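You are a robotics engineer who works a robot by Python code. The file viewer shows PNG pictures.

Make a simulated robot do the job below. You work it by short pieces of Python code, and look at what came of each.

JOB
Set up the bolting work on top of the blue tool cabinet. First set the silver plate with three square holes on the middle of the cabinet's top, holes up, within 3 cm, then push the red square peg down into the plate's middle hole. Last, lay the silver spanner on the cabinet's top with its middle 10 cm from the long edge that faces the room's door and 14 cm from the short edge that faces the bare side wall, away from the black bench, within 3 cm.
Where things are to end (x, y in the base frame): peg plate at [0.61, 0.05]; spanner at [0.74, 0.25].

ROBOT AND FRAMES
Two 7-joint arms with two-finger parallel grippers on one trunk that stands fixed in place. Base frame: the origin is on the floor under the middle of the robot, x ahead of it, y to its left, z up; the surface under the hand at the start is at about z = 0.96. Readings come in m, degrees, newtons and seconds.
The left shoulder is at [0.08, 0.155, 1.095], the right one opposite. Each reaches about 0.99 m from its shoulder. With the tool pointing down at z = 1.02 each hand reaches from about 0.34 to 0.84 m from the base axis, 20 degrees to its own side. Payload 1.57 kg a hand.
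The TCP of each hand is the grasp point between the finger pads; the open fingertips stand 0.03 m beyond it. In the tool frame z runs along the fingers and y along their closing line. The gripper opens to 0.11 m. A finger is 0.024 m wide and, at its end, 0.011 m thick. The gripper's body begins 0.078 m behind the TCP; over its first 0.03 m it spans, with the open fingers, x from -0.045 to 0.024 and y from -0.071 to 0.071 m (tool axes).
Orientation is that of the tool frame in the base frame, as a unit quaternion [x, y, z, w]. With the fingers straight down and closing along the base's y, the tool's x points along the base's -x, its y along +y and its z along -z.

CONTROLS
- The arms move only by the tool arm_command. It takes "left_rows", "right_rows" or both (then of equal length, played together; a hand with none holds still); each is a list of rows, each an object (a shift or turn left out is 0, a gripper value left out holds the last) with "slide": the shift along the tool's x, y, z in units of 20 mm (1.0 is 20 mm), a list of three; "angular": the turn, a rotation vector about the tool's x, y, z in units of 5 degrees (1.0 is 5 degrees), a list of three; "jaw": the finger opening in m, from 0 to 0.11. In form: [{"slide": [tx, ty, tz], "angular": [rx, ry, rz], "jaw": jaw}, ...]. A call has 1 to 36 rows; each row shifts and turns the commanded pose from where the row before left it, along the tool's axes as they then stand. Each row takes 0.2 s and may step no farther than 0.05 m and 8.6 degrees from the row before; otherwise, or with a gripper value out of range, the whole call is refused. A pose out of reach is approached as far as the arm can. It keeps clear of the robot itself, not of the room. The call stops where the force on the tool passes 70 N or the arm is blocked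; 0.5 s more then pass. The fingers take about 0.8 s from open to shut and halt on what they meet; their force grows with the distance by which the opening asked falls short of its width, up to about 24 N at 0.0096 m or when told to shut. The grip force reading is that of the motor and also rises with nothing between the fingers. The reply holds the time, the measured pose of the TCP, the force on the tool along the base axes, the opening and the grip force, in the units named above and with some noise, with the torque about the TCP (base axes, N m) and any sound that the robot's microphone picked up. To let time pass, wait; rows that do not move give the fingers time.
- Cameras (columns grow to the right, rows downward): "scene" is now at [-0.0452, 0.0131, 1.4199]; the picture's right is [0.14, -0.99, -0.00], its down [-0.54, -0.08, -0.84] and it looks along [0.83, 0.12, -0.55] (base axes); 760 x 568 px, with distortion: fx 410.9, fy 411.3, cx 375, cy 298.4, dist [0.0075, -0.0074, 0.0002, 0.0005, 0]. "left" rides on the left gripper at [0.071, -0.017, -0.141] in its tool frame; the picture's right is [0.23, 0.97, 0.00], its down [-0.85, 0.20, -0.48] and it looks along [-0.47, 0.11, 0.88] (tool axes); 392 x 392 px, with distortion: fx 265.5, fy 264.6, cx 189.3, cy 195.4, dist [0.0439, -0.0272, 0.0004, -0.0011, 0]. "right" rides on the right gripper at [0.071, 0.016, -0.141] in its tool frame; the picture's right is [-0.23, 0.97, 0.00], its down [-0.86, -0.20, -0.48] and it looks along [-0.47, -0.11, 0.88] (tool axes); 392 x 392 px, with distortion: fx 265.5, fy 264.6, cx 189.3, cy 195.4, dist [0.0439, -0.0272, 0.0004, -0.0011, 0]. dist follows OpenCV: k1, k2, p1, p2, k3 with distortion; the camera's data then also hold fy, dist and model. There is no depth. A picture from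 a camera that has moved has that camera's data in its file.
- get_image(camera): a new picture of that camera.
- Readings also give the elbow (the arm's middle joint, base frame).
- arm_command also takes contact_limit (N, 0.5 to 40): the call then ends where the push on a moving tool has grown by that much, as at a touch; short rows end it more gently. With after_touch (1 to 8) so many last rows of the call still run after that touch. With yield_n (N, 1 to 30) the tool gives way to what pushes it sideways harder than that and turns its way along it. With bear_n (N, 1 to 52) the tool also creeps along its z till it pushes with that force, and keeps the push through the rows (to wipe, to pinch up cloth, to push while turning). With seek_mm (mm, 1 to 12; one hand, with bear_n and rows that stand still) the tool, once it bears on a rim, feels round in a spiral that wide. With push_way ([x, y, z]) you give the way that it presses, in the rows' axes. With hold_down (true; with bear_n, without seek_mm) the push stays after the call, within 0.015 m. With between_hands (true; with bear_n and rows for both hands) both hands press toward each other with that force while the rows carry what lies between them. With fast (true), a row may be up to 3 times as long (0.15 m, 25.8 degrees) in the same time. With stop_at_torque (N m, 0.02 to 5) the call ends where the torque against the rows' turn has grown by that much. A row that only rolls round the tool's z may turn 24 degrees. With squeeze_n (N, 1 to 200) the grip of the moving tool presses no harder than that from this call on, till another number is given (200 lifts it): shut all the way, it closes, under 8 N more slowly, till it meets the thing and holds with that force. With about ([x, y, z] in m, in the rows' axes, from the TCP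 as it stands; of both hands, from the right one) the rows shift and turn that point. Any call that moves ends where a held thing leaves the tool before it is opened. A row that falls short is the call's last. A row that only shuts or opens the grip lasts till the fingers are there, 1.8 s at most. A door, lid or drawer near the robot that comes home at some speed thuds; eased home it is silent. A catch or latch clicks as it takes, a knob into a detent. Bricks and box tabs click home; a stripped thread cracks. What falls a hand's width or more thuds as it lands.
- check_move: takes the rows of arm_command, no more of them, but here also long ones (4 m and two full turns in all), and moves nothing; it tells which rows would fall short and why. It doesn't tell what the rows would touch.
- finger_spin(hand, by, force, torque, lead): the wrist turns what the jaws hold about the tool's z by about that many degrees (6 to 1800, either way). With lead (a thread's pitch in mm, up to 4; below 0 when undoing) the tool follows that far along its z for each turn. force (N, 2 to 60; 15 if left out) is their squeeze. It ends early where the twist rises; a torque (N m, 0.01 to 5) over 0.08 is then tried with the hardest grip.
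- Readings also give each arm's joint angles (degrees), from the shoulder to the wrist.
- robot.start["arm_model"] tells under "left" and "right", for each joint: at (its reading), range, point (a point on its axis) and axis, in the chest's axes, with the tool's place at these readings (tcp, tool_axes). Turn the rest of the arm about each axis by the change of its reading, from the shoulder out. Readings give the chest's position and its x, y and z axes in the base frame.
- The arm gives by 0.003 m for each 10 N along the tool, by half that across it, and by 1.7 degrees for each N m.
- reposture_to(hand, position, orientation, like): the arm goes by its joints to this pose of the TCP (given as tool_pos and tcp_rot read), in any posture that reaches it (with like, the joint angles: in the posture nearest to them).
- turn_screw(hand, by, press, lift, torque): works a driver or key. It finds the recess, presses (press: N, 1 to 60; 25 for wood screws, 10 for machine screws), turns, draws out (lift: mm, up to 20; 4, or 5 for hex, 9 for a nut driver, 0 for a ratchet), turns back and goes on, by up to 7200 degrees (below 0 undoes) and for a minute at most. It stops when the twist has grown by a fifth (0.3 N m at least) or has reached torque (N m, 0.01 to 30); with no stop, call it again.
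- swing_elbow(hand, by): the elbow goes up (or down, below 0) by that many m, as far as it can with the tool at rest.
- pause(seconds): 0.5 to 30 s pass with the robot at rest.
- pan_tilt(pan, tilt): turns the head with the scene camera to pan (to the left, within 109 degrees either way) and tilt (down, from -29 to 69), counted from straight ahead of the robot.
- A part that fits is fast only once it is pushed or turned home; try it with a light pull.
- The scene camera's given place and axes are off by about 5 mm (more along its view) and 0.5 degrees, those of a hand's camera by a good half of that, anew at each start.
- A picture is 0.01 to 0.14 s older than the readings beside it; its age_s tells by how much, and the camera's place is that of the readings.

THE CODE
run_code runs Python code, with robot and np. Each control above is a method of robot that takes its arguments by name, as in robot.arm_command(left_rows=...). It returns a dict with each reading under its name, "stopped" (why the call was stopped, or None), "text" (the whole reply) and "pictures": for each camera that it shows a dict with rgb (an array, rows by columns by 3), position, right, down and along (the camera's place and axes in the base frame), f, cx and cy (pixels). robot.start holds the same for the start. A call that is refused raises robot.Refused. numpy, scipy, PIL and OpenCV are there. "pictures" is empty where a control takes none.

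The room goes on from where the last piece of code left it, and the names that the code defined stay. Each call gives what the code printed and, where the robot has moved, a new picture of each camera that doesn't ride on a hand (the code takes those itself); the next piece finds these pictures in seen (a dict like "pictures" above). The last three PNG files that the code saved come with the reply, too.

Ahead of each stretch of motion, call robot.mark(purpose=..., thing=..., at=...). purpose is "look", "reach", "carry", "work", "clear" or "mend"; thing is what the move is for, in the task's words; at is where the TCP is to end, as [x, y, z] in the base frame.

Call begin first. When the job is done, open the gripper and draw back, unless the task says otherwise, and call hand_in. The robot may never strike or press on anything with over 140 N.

Request:
begin()

```text
The code runs in /workdir/runs/start0.
clock: 0.0
left_tool_pos: [0.4365, 0.2695, 1.2572]
left_tcp_rot: [0.0, 1.0, 0.0, -0.001]
left_force: [0.1, 0.0, 0.9]
left_ft_torque: [0.0, 0.01, -0.02]
left_gripper_width: 0.1098
left_grip_force: 0.1
left_joint angles: [6.7, -4.6, -0.9, 96.7, -9.2, 86.5, -7.2]
left_elbow: [0.086, 0.2179, 1.4831]
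right_tool_pos: [0.5523, -0.1419, 1.2904]
right_tcp_rot: [0.0, 1.0, 0.001, 0.0]
right_force: [0.2, -0.4, 0.5]
right_ft_torque: [0.02, 0.02, 0.01]
right_gripper_width: 0.1102
right_grip_force: 0.1
right_joint angles: [-11.5, 13.9, -2.1, 72.4, -8.6, 95.1, 8.8]
right_elbow: [0.2096, -0.1906, 1.4685]
chest position: [0.0837, 0.0, 1.093]
chest axes: [[1.0, 0.0004, -0.0026], [-0.0004, 1.0, -0.0002], [0.0026, 0.0002, 1.0]]
head pan, tilt: [8.0, 33.1]
at 0 s; pictures: scene
```

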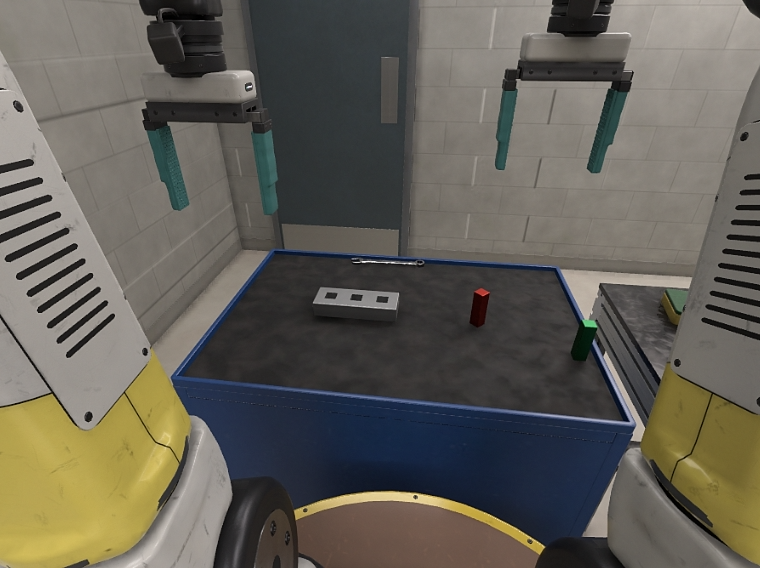

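```python
import cv2
from PIL import Image
print(robot.start.keys())
print(robot.start['text'])
print(robot.start['arm_model'])
P={}
for c in ['scene','left','right']:
    r=robot.get_image(camera=c)
    p=r['pictures'][c]; P[c]=p
    print(c,{k:v for k,v in p.items() if k!='rgb'})
im=Image.fromarray(P['scene']['rgb']).crop((160,220,660,450)).resize((1500,690),Image.LANCZOS); im.save('s.png')
Image.fromarray(P['left']['rgb']).resize((784,784),Image.LANCZOS).save('l.png')
Image.fromarray(P['right']['rgb']).resize((784,784),Image.LANCZOS).save('r.png')
```

```text
dict_keys(['stopped', 'text', 'clock', 'left_tool_pos', 'left_tcp_rot', 'left_force', 'left_ft_torque', 'left_gripper_width', 'left_grip_force', 'left_joint angles', 'left_elbow', 'right_tool_pos', 'right_tcp_rot', 'right_force', 'right_ft_torque', 'right_gripper_width', 'right_grip_force', 'right_joint angles', 'right_elbow', 'chest position', 'chest axes', 'head pan, tilt', 'pictures', 'arm_model'])
clock: 0.0
left_tool_pos: [0.4365, 0.2695, 1.2572]
left_tcp_rot: [0.0, 1.0, 0.0, -0.001]
left_force: [0.1, 0.0, 0.9]
left_ft_torque: [0.0, 0.01, -0.02]
left_gripper_width: 0.1098
left_grip_force: 0.1
left_joint angles: [6.7, -4.6, -0.9, 96.7, -9.2, 86.5, -7.2]
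left_elbow: [0.086, 0.2179, 1.4831]
right_tool_pos: [0.5523, -0.1419, 1.2904]
right_tcp_rot: [0.0, 1.0, 0.001, 0.0]
right_force: [0.2, -0.4, 0.5]
right_ft_torque: [0.02, 0.02, 0.01]
right_gripper_width: 0.1102
right_grip_force: 0.1
right_joint angles: [-11.5, 13.9, -2.1, 72.4, -8.6, 95.1, 8.8]
right_elbow: [0.2096, -0.1906, 1.4685]
chest position: [0.0837, 0.0, 1.093]
chest axes: [[1.0, 0.0004, -0.0026], [-0.0004, 1.0, -0.0002], [0.0026, 0.0002, 1.0]]
head pan, tilt: [8.0, 33.1]
{'left': {'at': [6.7, -4.56, -0.93, 96.75, -9.17, 86.55, -7.16], 'range': [[-129.0, 129.0], [-84.0, 118.0], [-147.0, 147.0], [2.0, 147.0], [-164.0, 164.0], [-115.0, 115.0], [-172.0, 172.0]], 'point': [[-0.0024, 0.1309, -0.1477], [-0.0028, 0.1547, 0.0004], [-0.0124, 0.1723, 0.1163], [0.0033, 0.2188, 0.3891], [0.1149, 0.2391, 0.4209], [0.3492, 0.2686, 0.4076], [0.3494, 0.2686, 0.3376]], 'axis': [[-0.0025, 0.1591, 0.9873], [-0.1162, 0.9805, -0.1583], [0.0815, -0.1494, -0.9854], [-0.1323, 0.9783, -0.1593], [-0.9906, -0.1248, 0.0562], [-0.125, 0.9922, -0.0002], [-0.0041, -0.0003, 1.0]], 'slides': [False, False, False, False, False, False, False], 'tcp': [0.3502, 0.2687, 0.1646], 'tool_axes': [[-1.0, -0.0004, -0.0041], [-0.0004, 1.0, 0.0003], [0.0041, 0.0003, -1.0]]}, 'right': {'at': [-11.52, 13.87, -2.07, 72.41, -8.59, 95.09, 8.82], 'range': [[-129.0, 129.0], [-84.0, 118.0], [-147.0, 147.0], [2.0, 147.0], [-164.0, 164.0], [-115.0, 115.0], [-172.0, 172.0]], 'point': [[-0.0024, -0.1313, -0.1478], [-0.0028, -0.1553, 0.0003], [0.0245, -0.1679, 0.114], [0.1253, -0.19, 0.3714], [0.2321, -0.1792, 0.4197], [0.4648, -0.1431, 0.4417], [0.4651, -0.143, 0.3717]], 'axis': [[0.0025, 0.1596, -0.9872], [-0.2, 0.9673, 0.1558], [0.2324, -0.1077, 0.9666], [-0.1655, 0.975, 0.1484], [0.9838, 0.1528, 0.0932], [-0.1535, 0.9882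, -0.0004], [0.0046, 0.0003, -1.0]], 'slides': [False, False, False, False, False, False, False], 'tcp': [0.4659, -0.143, 0.1987], 'tool_axes': [[-1.0, -0.0001, -0.0046], [-0.0001, 1.0, 0.0003], [0.0046, 0.0003, -1.0]]}}
scene {'position': array([-0.0452,  0.0131,  1.4199]), 'right': array([ 1.394e-01, -9.902e-01, -1.000e-04]), 'down': array([-0.5425, -0.0763, -0.8366]), 'along': array([ 0.8284,  0.1167, -0.5478]), 'f': 410.9, 'cx': 375.0, 'cy': 298.4, 'fy': 411.3, 'dist': array([ 0.0075, -0.0074,  0.0002,  0.0005,  0.    ]), 'model': 'radial', 'age_s': 0.126}
left {'position': array([0.3655, 0.2526, 1.3985]), 'right': array([-2.278e-01,  9.737e-01,  1.000e-04]), 'down': array([0.8559, 0.2003, 0.4767]), 'along': array([ 0.4641,  0.1087, -0.8791]), 'f': 265.5, 'cx': 189.3, 'cy': 195.4, 'fy': 264.6, 'dist': array([ 0.0439, -0.0272,  0.0004, -0.0011,  0.    ]), 'model': 'radial', 'age_s': 0.127}
right {'position': array([ 0.4808, -0.1243,  1.4323]), 'right': array([ 0.2271,  0.9739, -0.0011]), 'down': array([ 0.8557, -0.1991,  0.4778]), 'along': array([ 0.4651, -0.1095, -0.8785]), 'f': 265.5, 'cx': 189.3, 'cy': 195.4, 'fy': 264.6, 'dist': array([ 0.0439, -0.0272,  0.0004, -0.0011,  0.    ]), 'model': 'radial', 'age_s': 0.123}
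at 0 s; pictures: s.png, l.png, r.png
```

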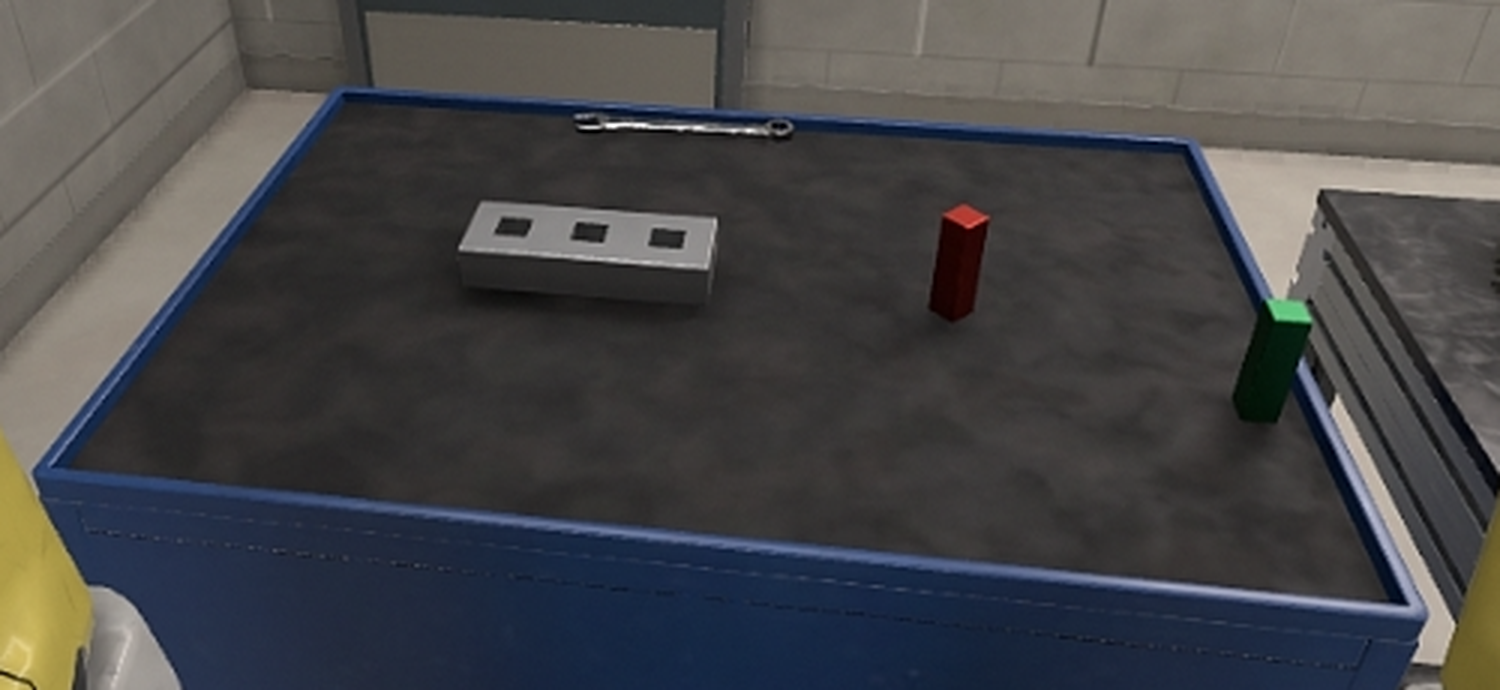

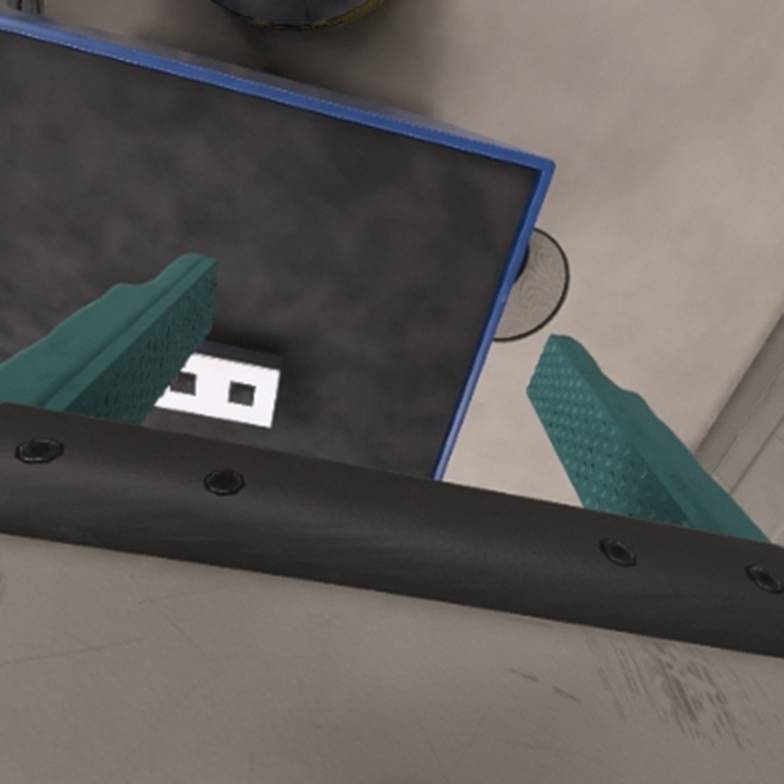

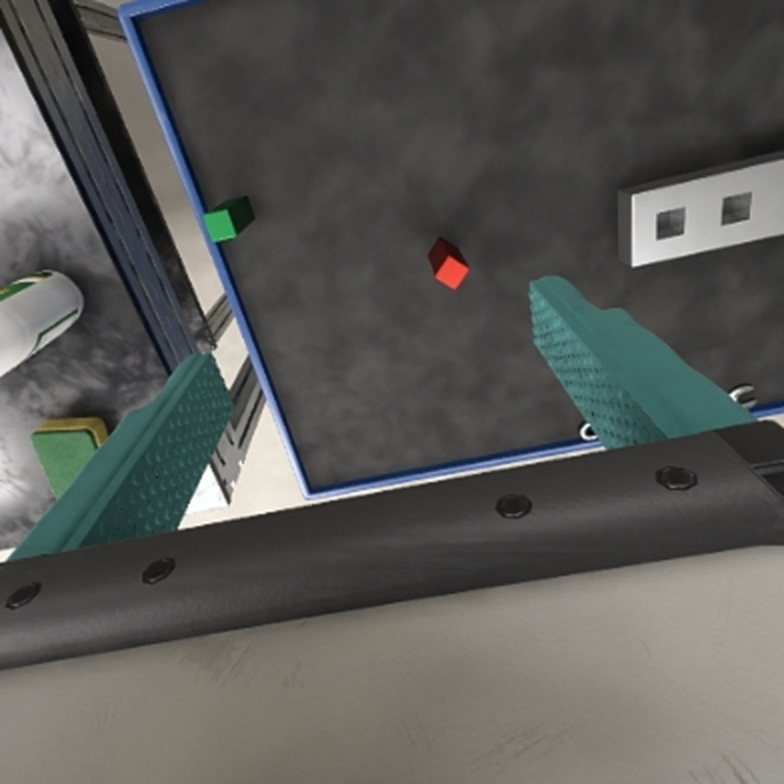

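```python
from scipy.spatial.transform import Rotation as R
from scipy.optimize import least_squares
from PIL import ImageDraw
def Kof(p): return np.array([[p['f'],0,p['cx']],[0,p.get('fy',p['f']),p['cy']],[0,0,1.]])
def Rof(p):
    M=np.array([p['right'],p['down'],p['along']]).T
    u,s,vt=np.linalg.svd(M); return u@vt
def ray(p,uv):
    n=cv2.undistortPoints(np.array([[uv]],float),Kof(p),np.array(p['dist'],float))[0,0]
    d=Rof(p)@np.array([n[0],n[1],1]); return np.array(p['position']),d/np.linalg.norm(d)
def onz(p,uv,z):
    o,d=ray(p,uv); return o+d*(z-o[2])/d[2]
def proj(p,X):
    X=np.atleast_2d(np.array(X,float)); c=(X-np.array(p['position']))@Rof(p)
    return cv2.projectPoints(c,np.zeros(3),np.zeros(3),Kof(p),np.array(p['dist'],float))[0][:,0]
def tri(obs):
    A=np.zeros((3,3));b=np.zeros(3)
    for p,uv in obs:
        o,d=ray(p,uv);M=np.eye(3)-np.outer(d,d);A+=M;b+=M@o
    X=np.linalg.solve(A,b)
    return X,[np.round(proj(p,X)[0]-uv,1) for p,uv in obs]
def zoom(p,box,s,name,pts=None,lines=None,step=10,gain=1.0):
    x0,y0,x1,y1=box
    a=np.clip(p['rgb'].astype(float)*gain,0,255).astype(np.uint8)
    im=Image.fromarray(a).crop(box).resize(((x1-x0)*s,(y1-y0)*s),Image.BICUBIC)
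    d=ImageDraw.Draw(im)
    f=lambda u,v:((u-x0+.5)*s,(v-y0+.5)*s)
    for u in range((x0//step+1)*step,x1,step):
        X=f(u,0)[0]; d.line([(X,0),(X,8)],fill='yellow'); d.text((X+2,8),str(u),fill='yellow')
    for v in range((y0//step+1)*step,y1,step):
        Y=f(0,v)[1]; d.line([(0,Y),(8,Y)],fill='yellow'); d.text((10,Y-5),str(v),fill='yellow')
    if pts is not None:
        for u,v in pts:
            X,Y=f(u,v); d.ellipse([X-2,Y-2,X+2,Y+2],fill='cyan')
    if lines is not None:
        for L in lines: d.line([f(*q) for q in L],fill='cyan')
    im.save(name); return im
np.set_printoptions(precision=4,suppress=True)
zoom(P['scene'],(300,245,440,335),10,'a.png')
zoom(P['right'],(200,60,392,160),7,'b.png')
zoom(P['left'],(60,150,160,230),10,'c.png')
```

```text
at 0 s; pictures: a.png, b.png, c.png
```

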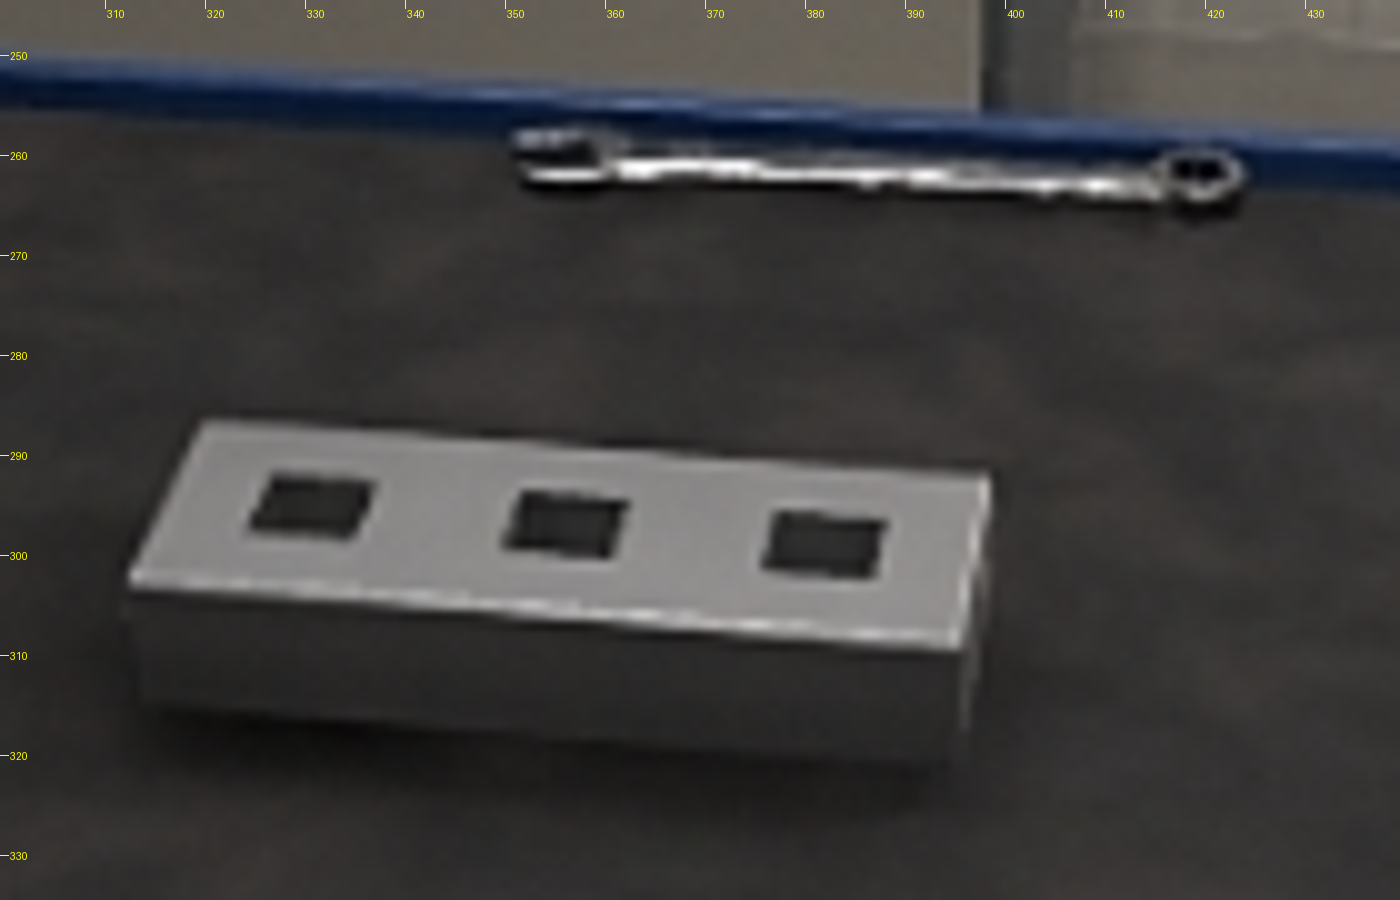

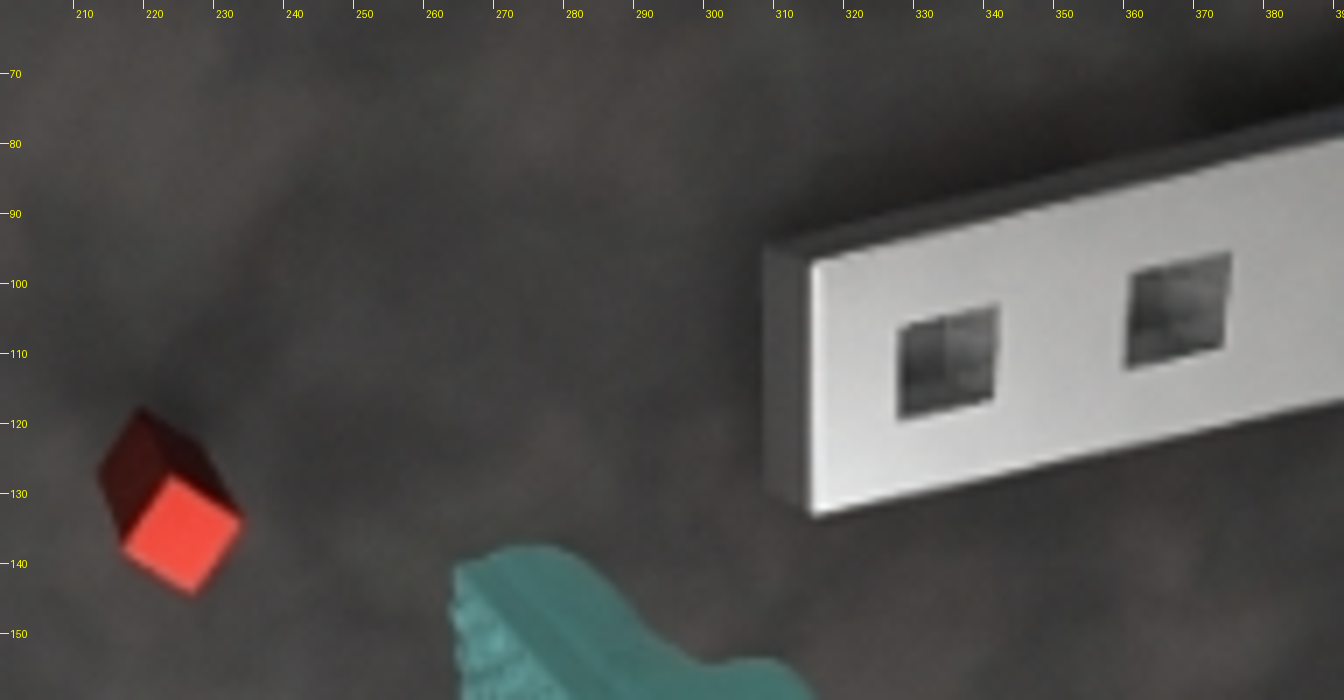

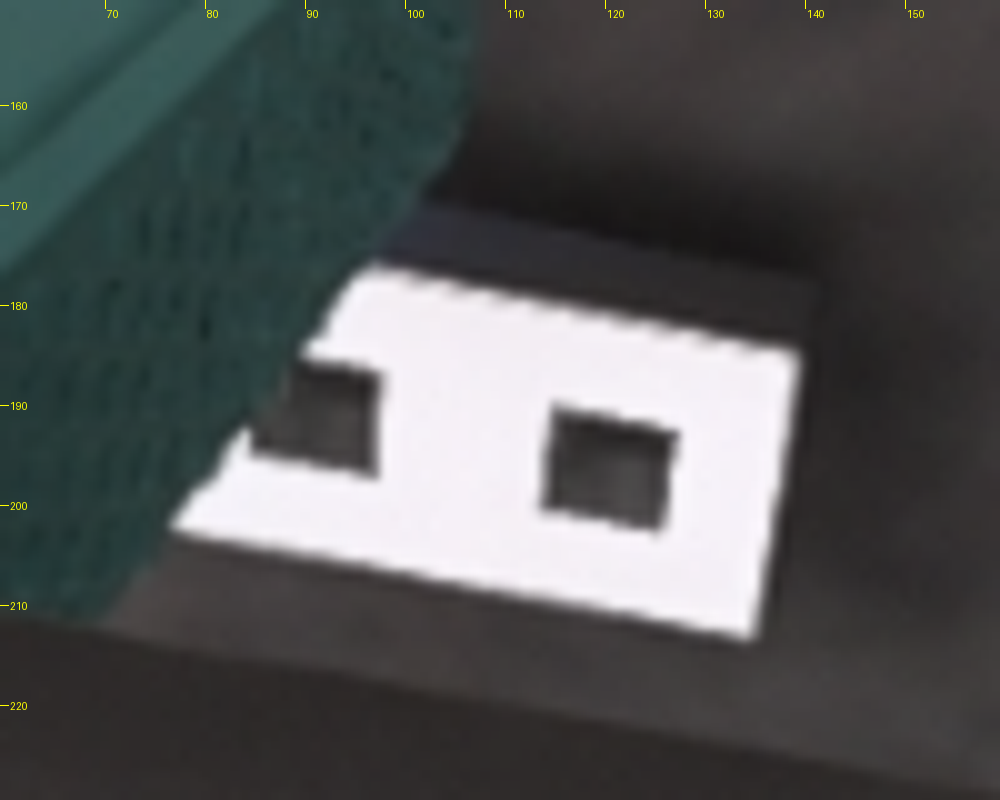

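```python
S,L,Rr=P['scene'],P['left'],P['right']
for n,obs in {
'near right':[(S,(395.6,309.2)),(Rr,(315.3,96.8))],
'far right':[(S,(398.6,292.0)),(Rr,(315.3,133.4))],
'near left':[(S,(312.2,302.8)),(L,(139.6,184.8))],
'far left':[(S,(319.7,286.4)),(L,(135,213.4))],
'hole R':[(S,(382,299)),(Rr,(334.9,111.2))],
'hole M':[(S,(356.1,297)),(Rr,(367.8,103.9)),(L,(91.2,190.8))],
'hole L':[(S,(330.7,295.1)),(L,(120.3,196.2))],
'bot near right':[(S,(395.4,321)),(Rr,(308.5,94.6))],
'bot near left':[(S,(313.5,314.6)),(L,(141.5,177.6))],
}.items(): print(n,*tri(obs))
zoom(S,(455,275,615,375),9,'a.png')
zoom(Rr,(270,175,392,245),11,'b.png')
zoom(S,(160,235,300,395),6,'c.png')
```

```text
near right [0.5926 0.0611 0.9758] [array([1.3, 0.8]), array([2. , 0.1])]
far right [0.654  0.0611 0.9756] [array([1.2, 0.8]), array([1.9, 0.2])]
near left [0.5791 0.2182 0.9883] [array([ 1.5, -0.8]), array([ 1.7, -0.8])]
far left [0.6376 0.2185 0.9894] [array([ 1.5, -0.9]), array([ 1.7, -0.9])]
hole R [0.6228 0.0914 0.9766] [array([1. , 0.7]), array([1.6, 0.1])]
hole M [0.6176 0.1382 0.9822] [array([ 2.8, -0.1]), array([ 1.1, -2.2]), array([2.2, 1.4])]
hole L [0.6075 0.189  0.9905] [array([ 1.4, -0.9]), array([ 1.8, -0.9])]
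bot near right [0.5929 0.0609 0.948 ] [array([1.2, 0.7]), array([1.7, 0.1])]
bot near left [0.5776 0.2173 0.9622] [array([ 1.6, -0.9]), array([ 1.7, -0.8])]
at 0 s; pictures: a.png, b.png, c.png
```

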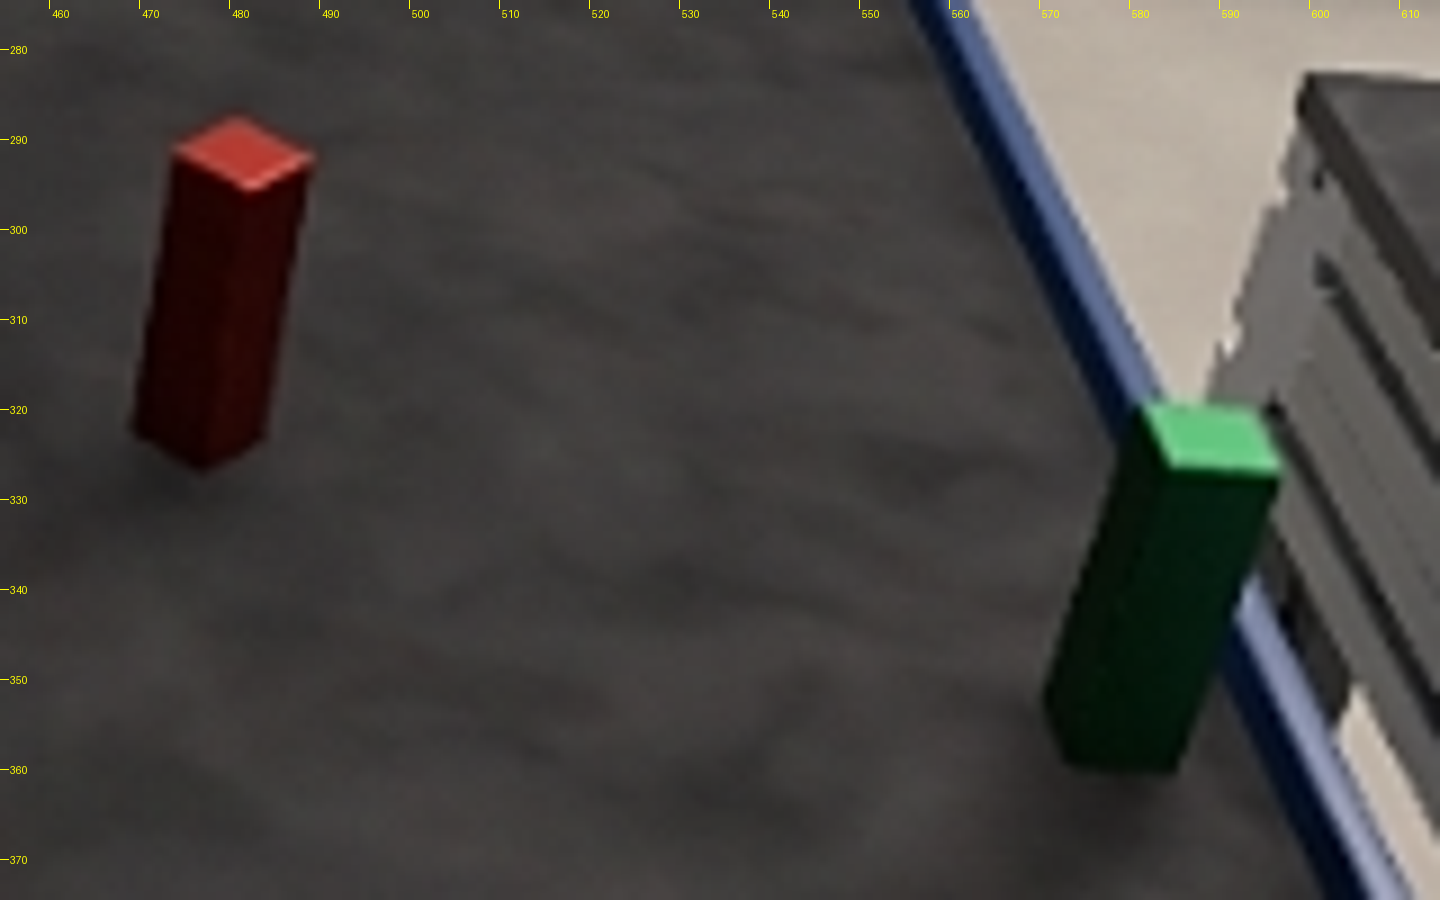

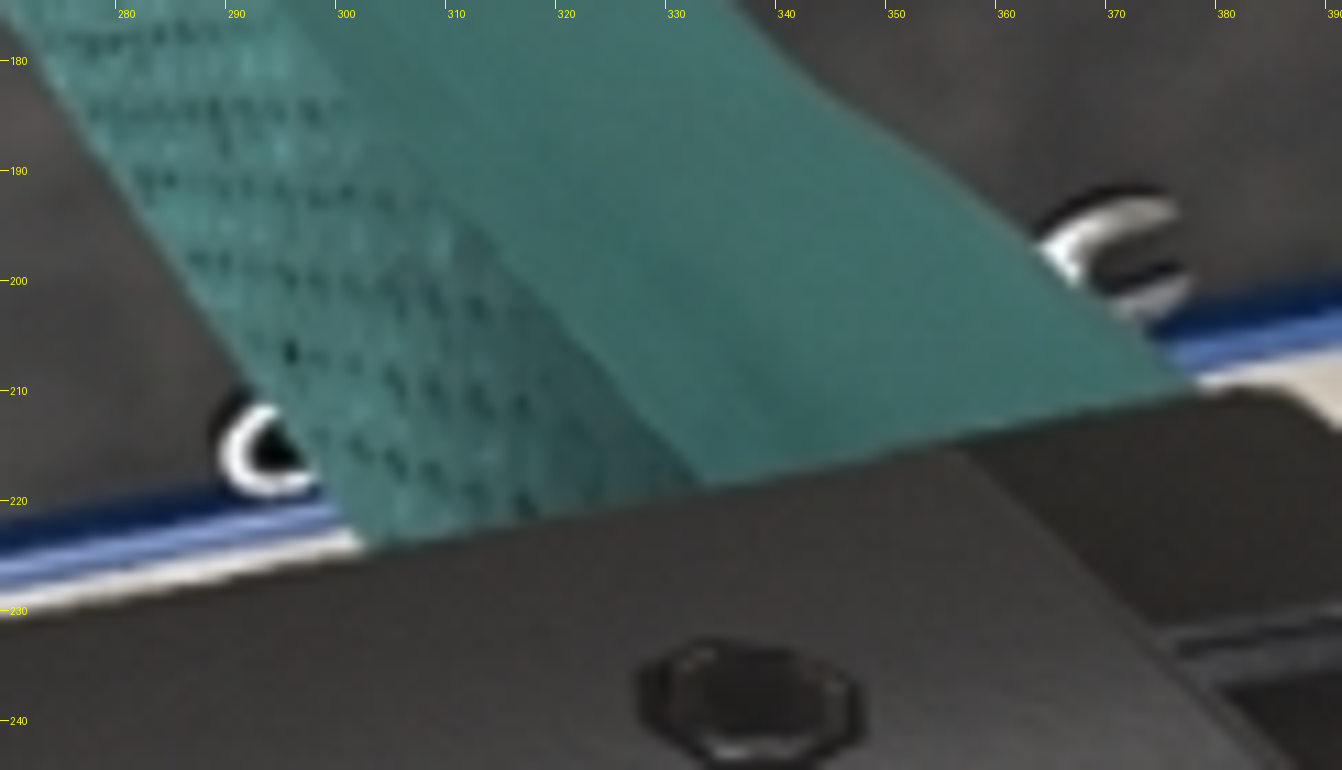

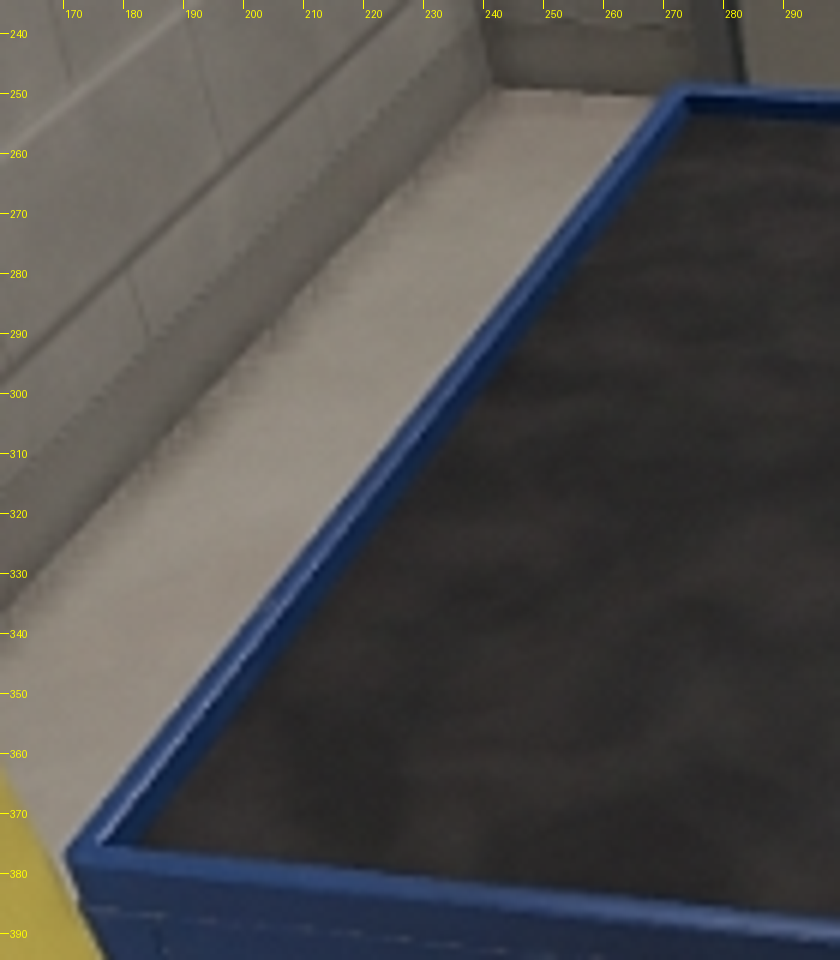

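```python
def multi(items,name,cols=3):
    ims=[zoom(p,(int(u-w),int(v-w),int(u+w),int(v+w)),480//(2*w),'tmp.png',step=5,gain=g) for p,u,v,w,g in items]
    W=Image.new('RGB',(480*cols,480*((len(ims)+cols-1)//cols)))
    for i,im in enumerate(ims): W.paste(im,(480*(i%cols),480*(i//cols)))
    import os; os.remove('tmp.png')
    W.save(name)
multi([(S,175,378,15,1.3),(S,630,425,15,1.3),(S,557,268,15,1.3),(L,272,84,15,1),(Rr,65,15,15,1),(Rr,155,245,15,1)],'a.png')
multi([(Rr,115,110,15,1.3),(Rr,224,132,15,1.3),(S,272,251,15,1.3)],'b.png')
```

```text
at 0 s; pictures: a.png, b.png
```

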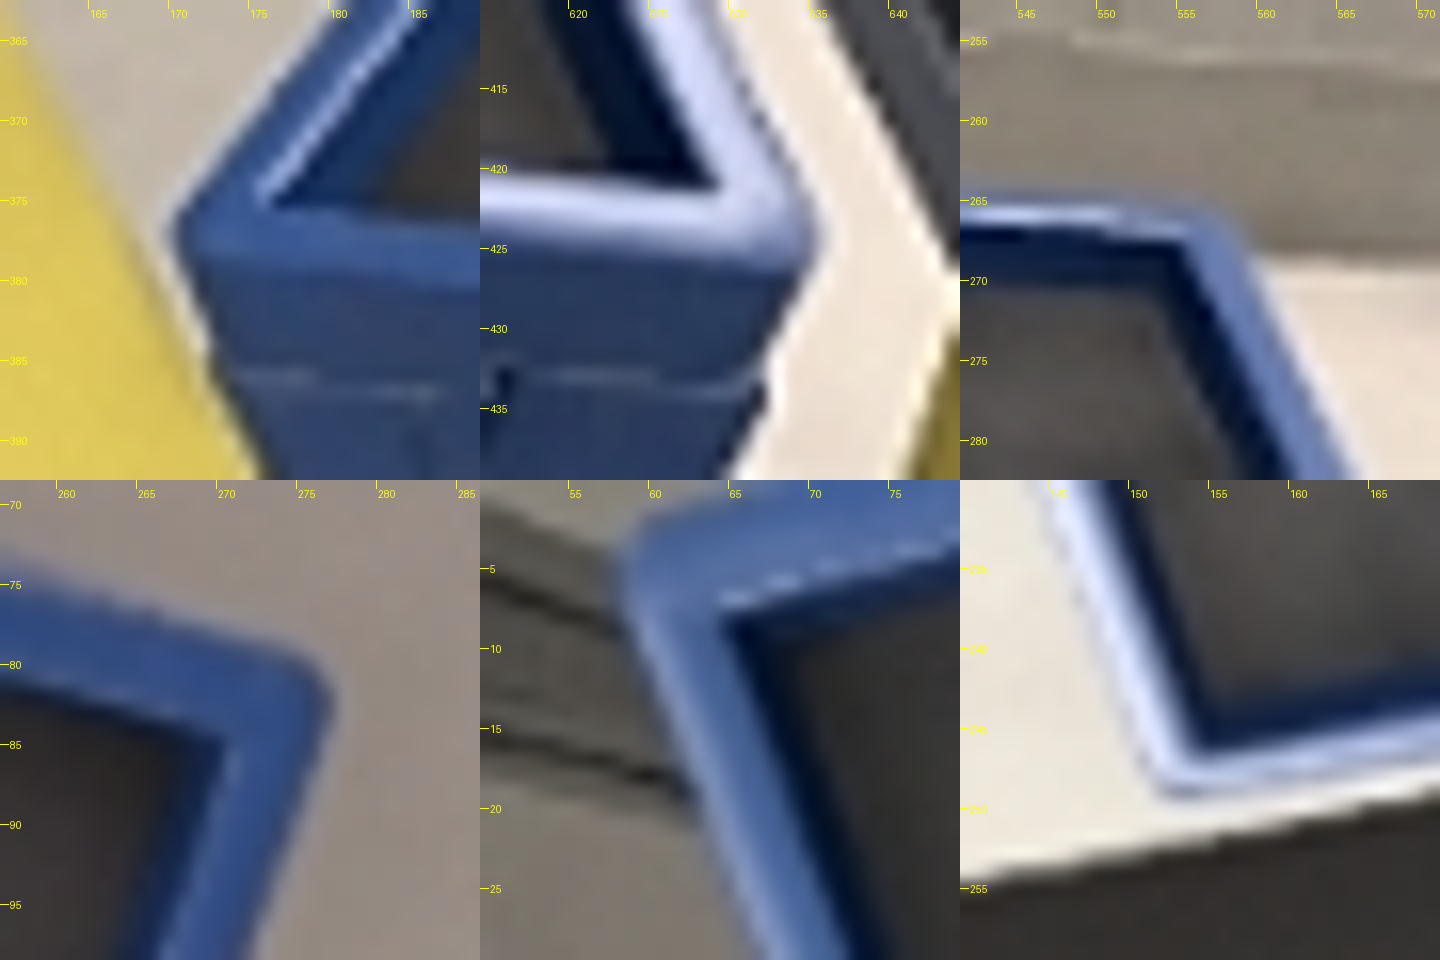

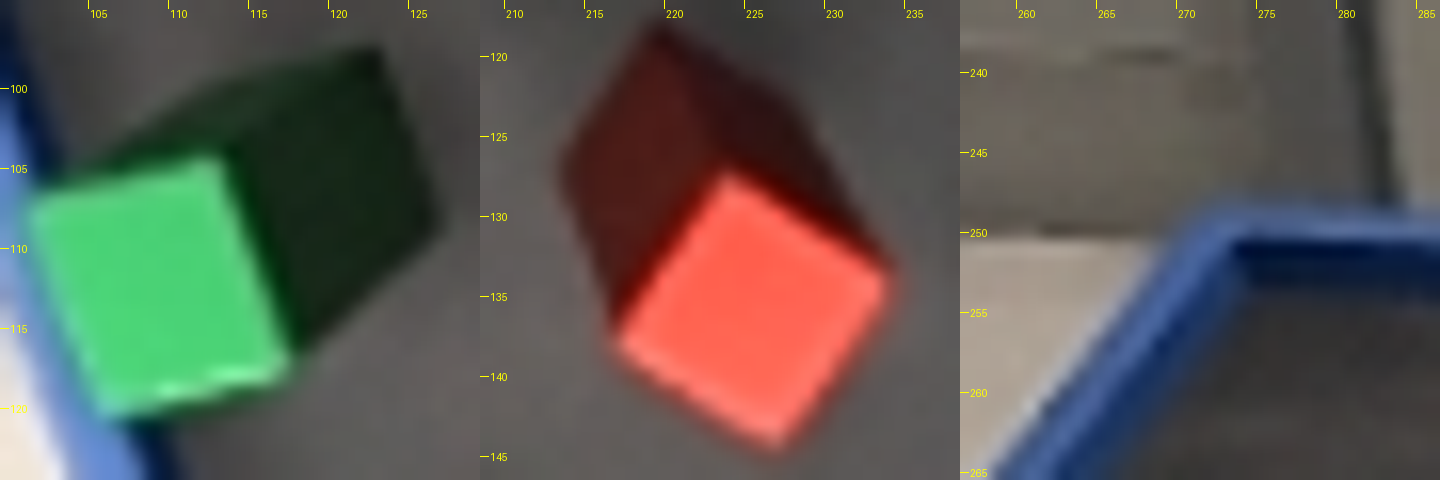

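```python
def corr(p,c):
    q=dict(p); M=Rof(p); q['position']=np.array(p['position'])+M@c[:3]
    M2=M@R.from_rotvec(c[3:]).as_matrix(); q['right'],q['down'],q['along']=M2.T; return q
def rz(a): return np.array([[np.cos(a),-np.sin(a),0],[np.sin(a),np.cos(a),0],[0,0,1]])
par=dict(z0=.96,rim=.012,cx=.61,cy=.05,cw=.45,cl=.66,ca=0,px=.615,py=.14,pa=0,pL=.155,pW=.06,pH=.027,pp=.048,hs=.021,
 rx=.6,ry=-.1,ra=.7,rs=.02,rh=.07,gx=.53,gy=-.25,ga=0,gs=.02,gh=.07,s1x=.82,s1y=.03,s2x=.82,s2y=.18,sz=.008)
for c in ['scene','left','right']:
    for i in range(6): par[f'{c}{i}']=0.
def cam(v,c): return np.array([v[f'{c}{i}'] for i in range(6)])
def cab(a,b,t=1): return lambda v: np.array([v['cx'],v['cy'],v['z0']+t*v['rim']])+rz(v['ca'])@[a*v['cw']/2,b*v['cl']/2,0]
def pl(a,b,t=1,k='p'): return lambda v: np.array([v[k+'x'],v[k+'y'],v['z0']+t*v['pH']])+rz(v[k+'a'])@[a*v['pW']/2,b*v['pL']/2,0]
def ho(i,a=0,b=0,k='p'): return lambda v: np.array([v[k+'x'],v[k+'y'],v['z0']+v['pH']])+rz(v[k+'a'])@[a*v['hs']/2,i*v['pp']+b*v['hs']/2,0]
def pg(k,a,b,t=1): return lambda v: np.array([v[k+'x'],v[k+'y'],v['z0']+t*v[k+'h']])+rz(v[k+'a'])@[a*v[k+'s']/2,b*v[k+'s']/2,0]
def sp(i): return lambda v: np.array([v[f's{i}x'],v[f's{i}y'],v['z0']+v['sz']])
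OBS=[]
def add(c,p,lst,sig=.5):
    for f,uv in lst: OBS.append((c,p,f,np.array(uv,float),sig))
add('scene',S,[(pl(-1,-1),(395.6,309.2)),(pl(1,-1),(398.6,292.0)),(pl(-1,1),(312.2,302.8)),(pl(1,1),(319.7,286.4)),(ho(-1),(382,299)),(ho(0),(356.1,297)),(ho(1),(330.7,295.1)),(pl(-1,-1,0),(395.4,321)),(pl(-1,1,0),(313.5,314.6)),
(cab(-1,1),(176,375.4)),(cab(-1,-1),(629.6,421.3)),(cab(1,-1),(555.2,267.6)),(cab(1,1),(273.2,250.5)),(cab(1,-1,0),(553.3,270.6)),(cab(1,1,0),(274.5,253.4)),
(pg('r',-1,-1),(482.3,295.9)),(pg('r',1,-1),(489.6,292)),(pg('r',1,1),(481,287.4)),(pg('r',-1,1),(473.5,291.2)),(pg('r',-1,-1,0),(477,327)),(pg('r',-1,1,0),(469,322.3)),(pg('r',1,-1,0),(484,322.8)),
(pg('g',-1,-1),(597.2,327.3)),(pg('g',-1,1),(584.7,326.4)),(pg('g',1,1),(581.3,319)),(pg('g',1,-1),(593.5,319.7)),(pg('g',-1,1,0),(573,359.8)),(pg('g',-1,-1,0),(585,360.6)),(pg('g',1,1,0),(570.2,352.5))])
add('scene',S,[(sp(1),(419.3,261.6)),(sp(2),(355.5,260))],1)
add('right',Rr,[(sp(1),(294.3,215.4)),(sp(2),(372,198))],1)
add('right',Rr,[(pl(-1,-1),(315.3,96.8)),(pl(1,-1),(315.3,133.4)),(ho(-1),(334.9,111.2)),(ho(0),(367.8,103.9)),(pl(-1,-1,0),(308.5,94.6)),
(ho(-1,-1,-1),(327.8,106.2)),(ho(-1,-1,1),(342.4,102.8)),(ho(-1,1,1),(341.6,116.3)),(ho(-1,1,-1),(327.6,119.7)),
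(cab(-1,-1),(64.4,8.2)),(cab(1,-1),(154.2,246.6)),(cab(1,-1,0),(156,243.7)),
(pg('r',-1,-1),(223.8,127)),(pg('r',1,-1),(216.7,138.2)),(pg('r',1,1),(227.2,144.8)),(pg('r',-1,1),(234.3,133.9)),(pg('r',-1,-1,0),(219.5,117.3)),(pg('r',1,-1,0),(213.2,127.2)),
(pg('g',-1,-1),(101,107.3)),(pg('g',-1,1),(113.1,104.2)),(pg('g',1,1),(117.8,118)),(pg('g',1,-1),(105.8,121)),(pg('g',-1,1,0),(123.2,97.2)),(pg('g',1,1,0),(127.2,108.8))])
add('left',L,[(pl(-1,1),(139.6,184.8)),(pl(1,1),(135,213.4)),(ho(1),(120.3,196.2)),(ho(0),(91.2,190.8)),(pl(-1,1,0),(141.5,177.6)),(cab(-1,1),(271,84.6))])
PRI={'z0':(.96,.004),'sz':(.008,.003)}
def solve(verbose=True):
    keys=list(par)
    def res(x):
        v=dict(zip(keys,x)); out=[]; cache={}
        for c,p,f,uv,s in OBS:
            if id(p) not in cache: cache[id(p)]=corr(p,cam(v,c))
            out+=list((proj(cache[id(p)],f(v))[0]-uv)/s)
        for c,k in (('scene',1),('left',.6),('right',.6)):
            out+=list(cam(v,c)/(k*np.array([.004,.004,.006,.007,.007,.007])))
        for k,(m,s) in PRI.items(): out.append((v[k]-m)/s)
        return np.array(out)
    r=least_squares(res,[par[k] for k in keys],x_scale=.01)
    sd=np.sqrt(np.diag(np.linalg.pinv(r.jac.T@r.jac)))
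    par.update(zip(keys,r.x))
    if verbose:
        print('rms',np.sqrt(np.mean(r.fun**2)),'max',np.abs(r.fun).max(),np.abs(r.fun).argmax()//2)
        print('; '.join(f'{k} {x:.4f}±{s:.4f}' for k,x,s in zip(keys,r.x,sd)))
    return r
r=solve()
```

```text
rms 0.48219222852505444 max 1.5739900796353368 43
z0 0.9588±0.0029; rim 0.0086±0.0008; cx 0.6084±0.0027; cy 0.0488±0.0020; cw 0.4468±0.0031; cl 0.6677±0.0042; ca 0.0018±0.0028; px 0.6155±0.0026; py 0.1368±0.0021; pa 0.0038±0.0056; pL 0.1596±0.0012; pW 0.0599±0.0008; pH 0.0286±0.0007; pp 0.0500±0.0005; hs 0.0220±0.0006; rx 0.6027±0.0025; ry -0.0946±0.0021; ra -0.7688±0.0194; rs 0.0199±0.0004; rh 0.0690±0.0008; gx 0.5288±0.0024; gy -0.2568±0.0027; ga 0.0051±0.0178; gs 0.0193±0.0003; gh 0.0693±0.0008; s1x 0.8215±0.0047; s1y 0.0223±0.0028; s2x 0.8130±0.0046; s2y 0.1734±0.0031; sz 0.0066±0.0021; scene0 0.0036±0.0025; scene1 0.0020±0.0023; scene2 0.0020±0.0034; scene3 0.0072±0.0021; scene4 0.0031±0.0029; scene5 0.0011±0.0019; left0 0.0001±0.0021; left1 0.0016±0.0020; left2 0.0018±0.0023; left3 -0.0031±0.0037; left4 0.0008±0.0037; left5 -0.0012±0.0034; right0 0.0004±0.0020; right1 -0.0011±0.0020; right2 -0.0043±0.0022; right3 0.0031±0.0030; right4 0.0007±0.0029; right5 0.0005±0.0029
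at 0 s; pictures: none, as the robot has not moved
```

```python
last=robot.get_image(camera='scene')
print(last.keys())
def pose(h,r=None):
    r=r or last
    return np.array(r[h+'_tool_pos'],float),R.from_quat(r[h+'_tcp_rot'])
R0=R.from_quat([0,1,0,0])
def down(yaw,tilt=0):  # yaw about base z; tilt leans the fingertips outward (+x)
    return R.from_euler('y',-tilt,degrees=True)*R.from_euler('z',yaw,degrees=True)*R0
def rows_from(p,q,poses,jaws=None):
    rows=[]
    for i,(p2,q2) in enumerate(poses):
        row={'slide':(q.inv().apply(p2-p)/.02).tolist(),'angular':(np.degrees((q.inv()*q2).as_rotvec())/5).tolist()}
        if jaws is not None and jaws[i] is not None: row['jaw']=float(np.clip(jaws[i],0,.11))
        rows.append(row); p,q=p2,q2
    return rows
def plan(h,goal,rot=None,via=(),jaw=None,step=.04,astep=7.5,rspan=(0,1),start=None,nmin=2):
    p,q=start or pose(h); rot=q if rot is None else rot
    from scipy.interpolate import BSpline
    C=np.array([p,*via,goal],float); k=min(2,len(C)-1)
    t=np.r_[[0]*k,np.linspace(0,1,len(C)-k+1),[1]*k]
    D=BSpline(t,C,k)(np.linspace(0,1,400)); s=np.r_[0,np.cumsum(np.linalg.norm(np.diff(D,axis=0),axis=1))]+np.linspace(0,1e-9,400)
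    rv=(rot*q.inv()).as_rotvec()
    for n in range(nmin,37):
        w=np.minimum(1,np.minimum((np.arange(n)+.8)/2.5,(n-np.arange(n)-.3)/3)); u=np.cumsum(w)/w.sum()
        poses=[(np.array([np.interp(a*s[-1],s,D[:,j]) for j in range(3)]),R.from_rotvec(rv*np.clip((a-rspan[0])/(rspan[1]-rspan[0]),0,1))*q) for a in u]
        j0=last[h+'_gripper_width']
        rows=rows_from(p,q,poses,None if jaw is None else [jaw]*n)
        if all(np.linalg.norm(r['slide'])*.02<=step and np.linalg.norm(r['angular'])*5<=astep for r in rows): return rows
    raise ValueError('too long')
def show(h,r=None):
    r=r or last
    p,q=pose(h,r); e=(q*R0.inv()).as_euler('zyx',degrees=True)
    print('t',r['clock'],h,p,'yaw/pitch/roll',e.round(2),'F',r[h+'_force'],'T',r[h+'_ft_torque'],'w',r[h+'_gripper_width'],'g',r[h+'_grip_force'],'stopped:',r['stopped'],{k:v for k,v in r.items() if k not in robot.start})
def run(h,rows,**kw):
    global last
    last=robot.arm_command(**{h+'_rows':rows},**kw); show(h); return last
def pic(c,name=None,s=2):
    p=robot.get_image(camera=c)['pictures'][c]
    if name: Image.fromarray(p['rgb']).resize((p['rgb'].shape[1]*s,p['rgb'].shape[0]*s),Image.LANCZOS).save(name)
    return p
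if 'left_tool_pos' not in last: last=robot.start
rows=plan('left',[.6155,.137,1.07],down(-90),via=[[.6,.148,1.19]],jaw=.09,rspan=(0,.95))
print(len(rows),robot.check_move(left_rows=rows)['text'])
for tl in (0,4,8,12):
    print(tl,robot.check_move(left_rows=rows_from(*pose('left'),[(np.array([.7,.1,1.1]),down(-90)),(np.array([.817,.098,.99]),down(-87,tl))]))['text'])
```

```text
dict_keys(['stopped', 'text', 'taken', 'pictures'])
15 every row is in reach
0 left hand would fall short: row 2 (row 2: the arm is stretched; short by 0.012 m and 0.0 degrees; no clear posture reaches the last pose from here; it does with the tool turned by [1.0, -15.0, 0.0] degrees about the base axes)
4 every row is in reach
8 every row is in reach
12 every row is in reach
at 0 s; pictures: scene
```

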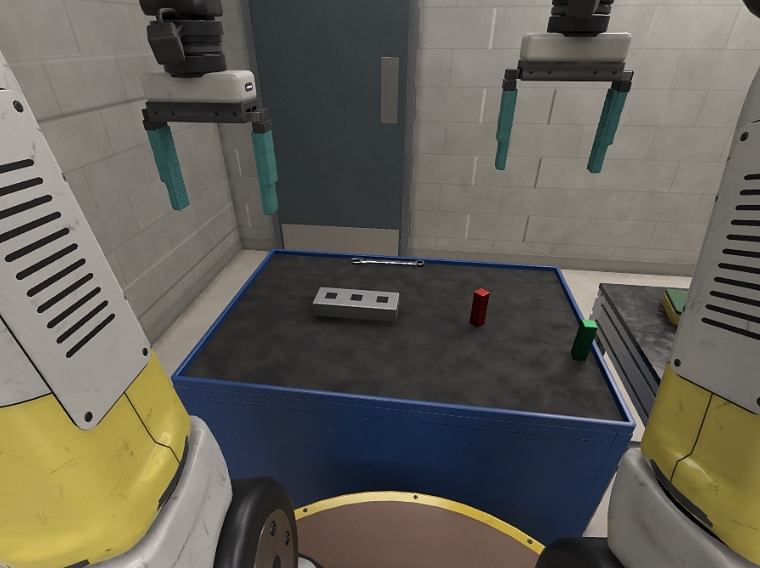

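```python
robot.mark(purpose='reach',thing='silver plate with three square holes',at=[.6155,.137,.995])
run('left',rows)
L2=pic('left','l.png',3)
```

```text
t 4.2 left [0.6148 0.1361 1.0691] yaw/pitch/roll [-90.08  -0.16  -0.  ] F [0.8, -0.5, -0.7] T [-0.03, -0.01, 0.0] w 0.0898 g 0.1 stopped: None {"left joints allow a turn about the tool's z of": [130.0, -310.0]}
at 4 s; pictures: scene, l.png
```

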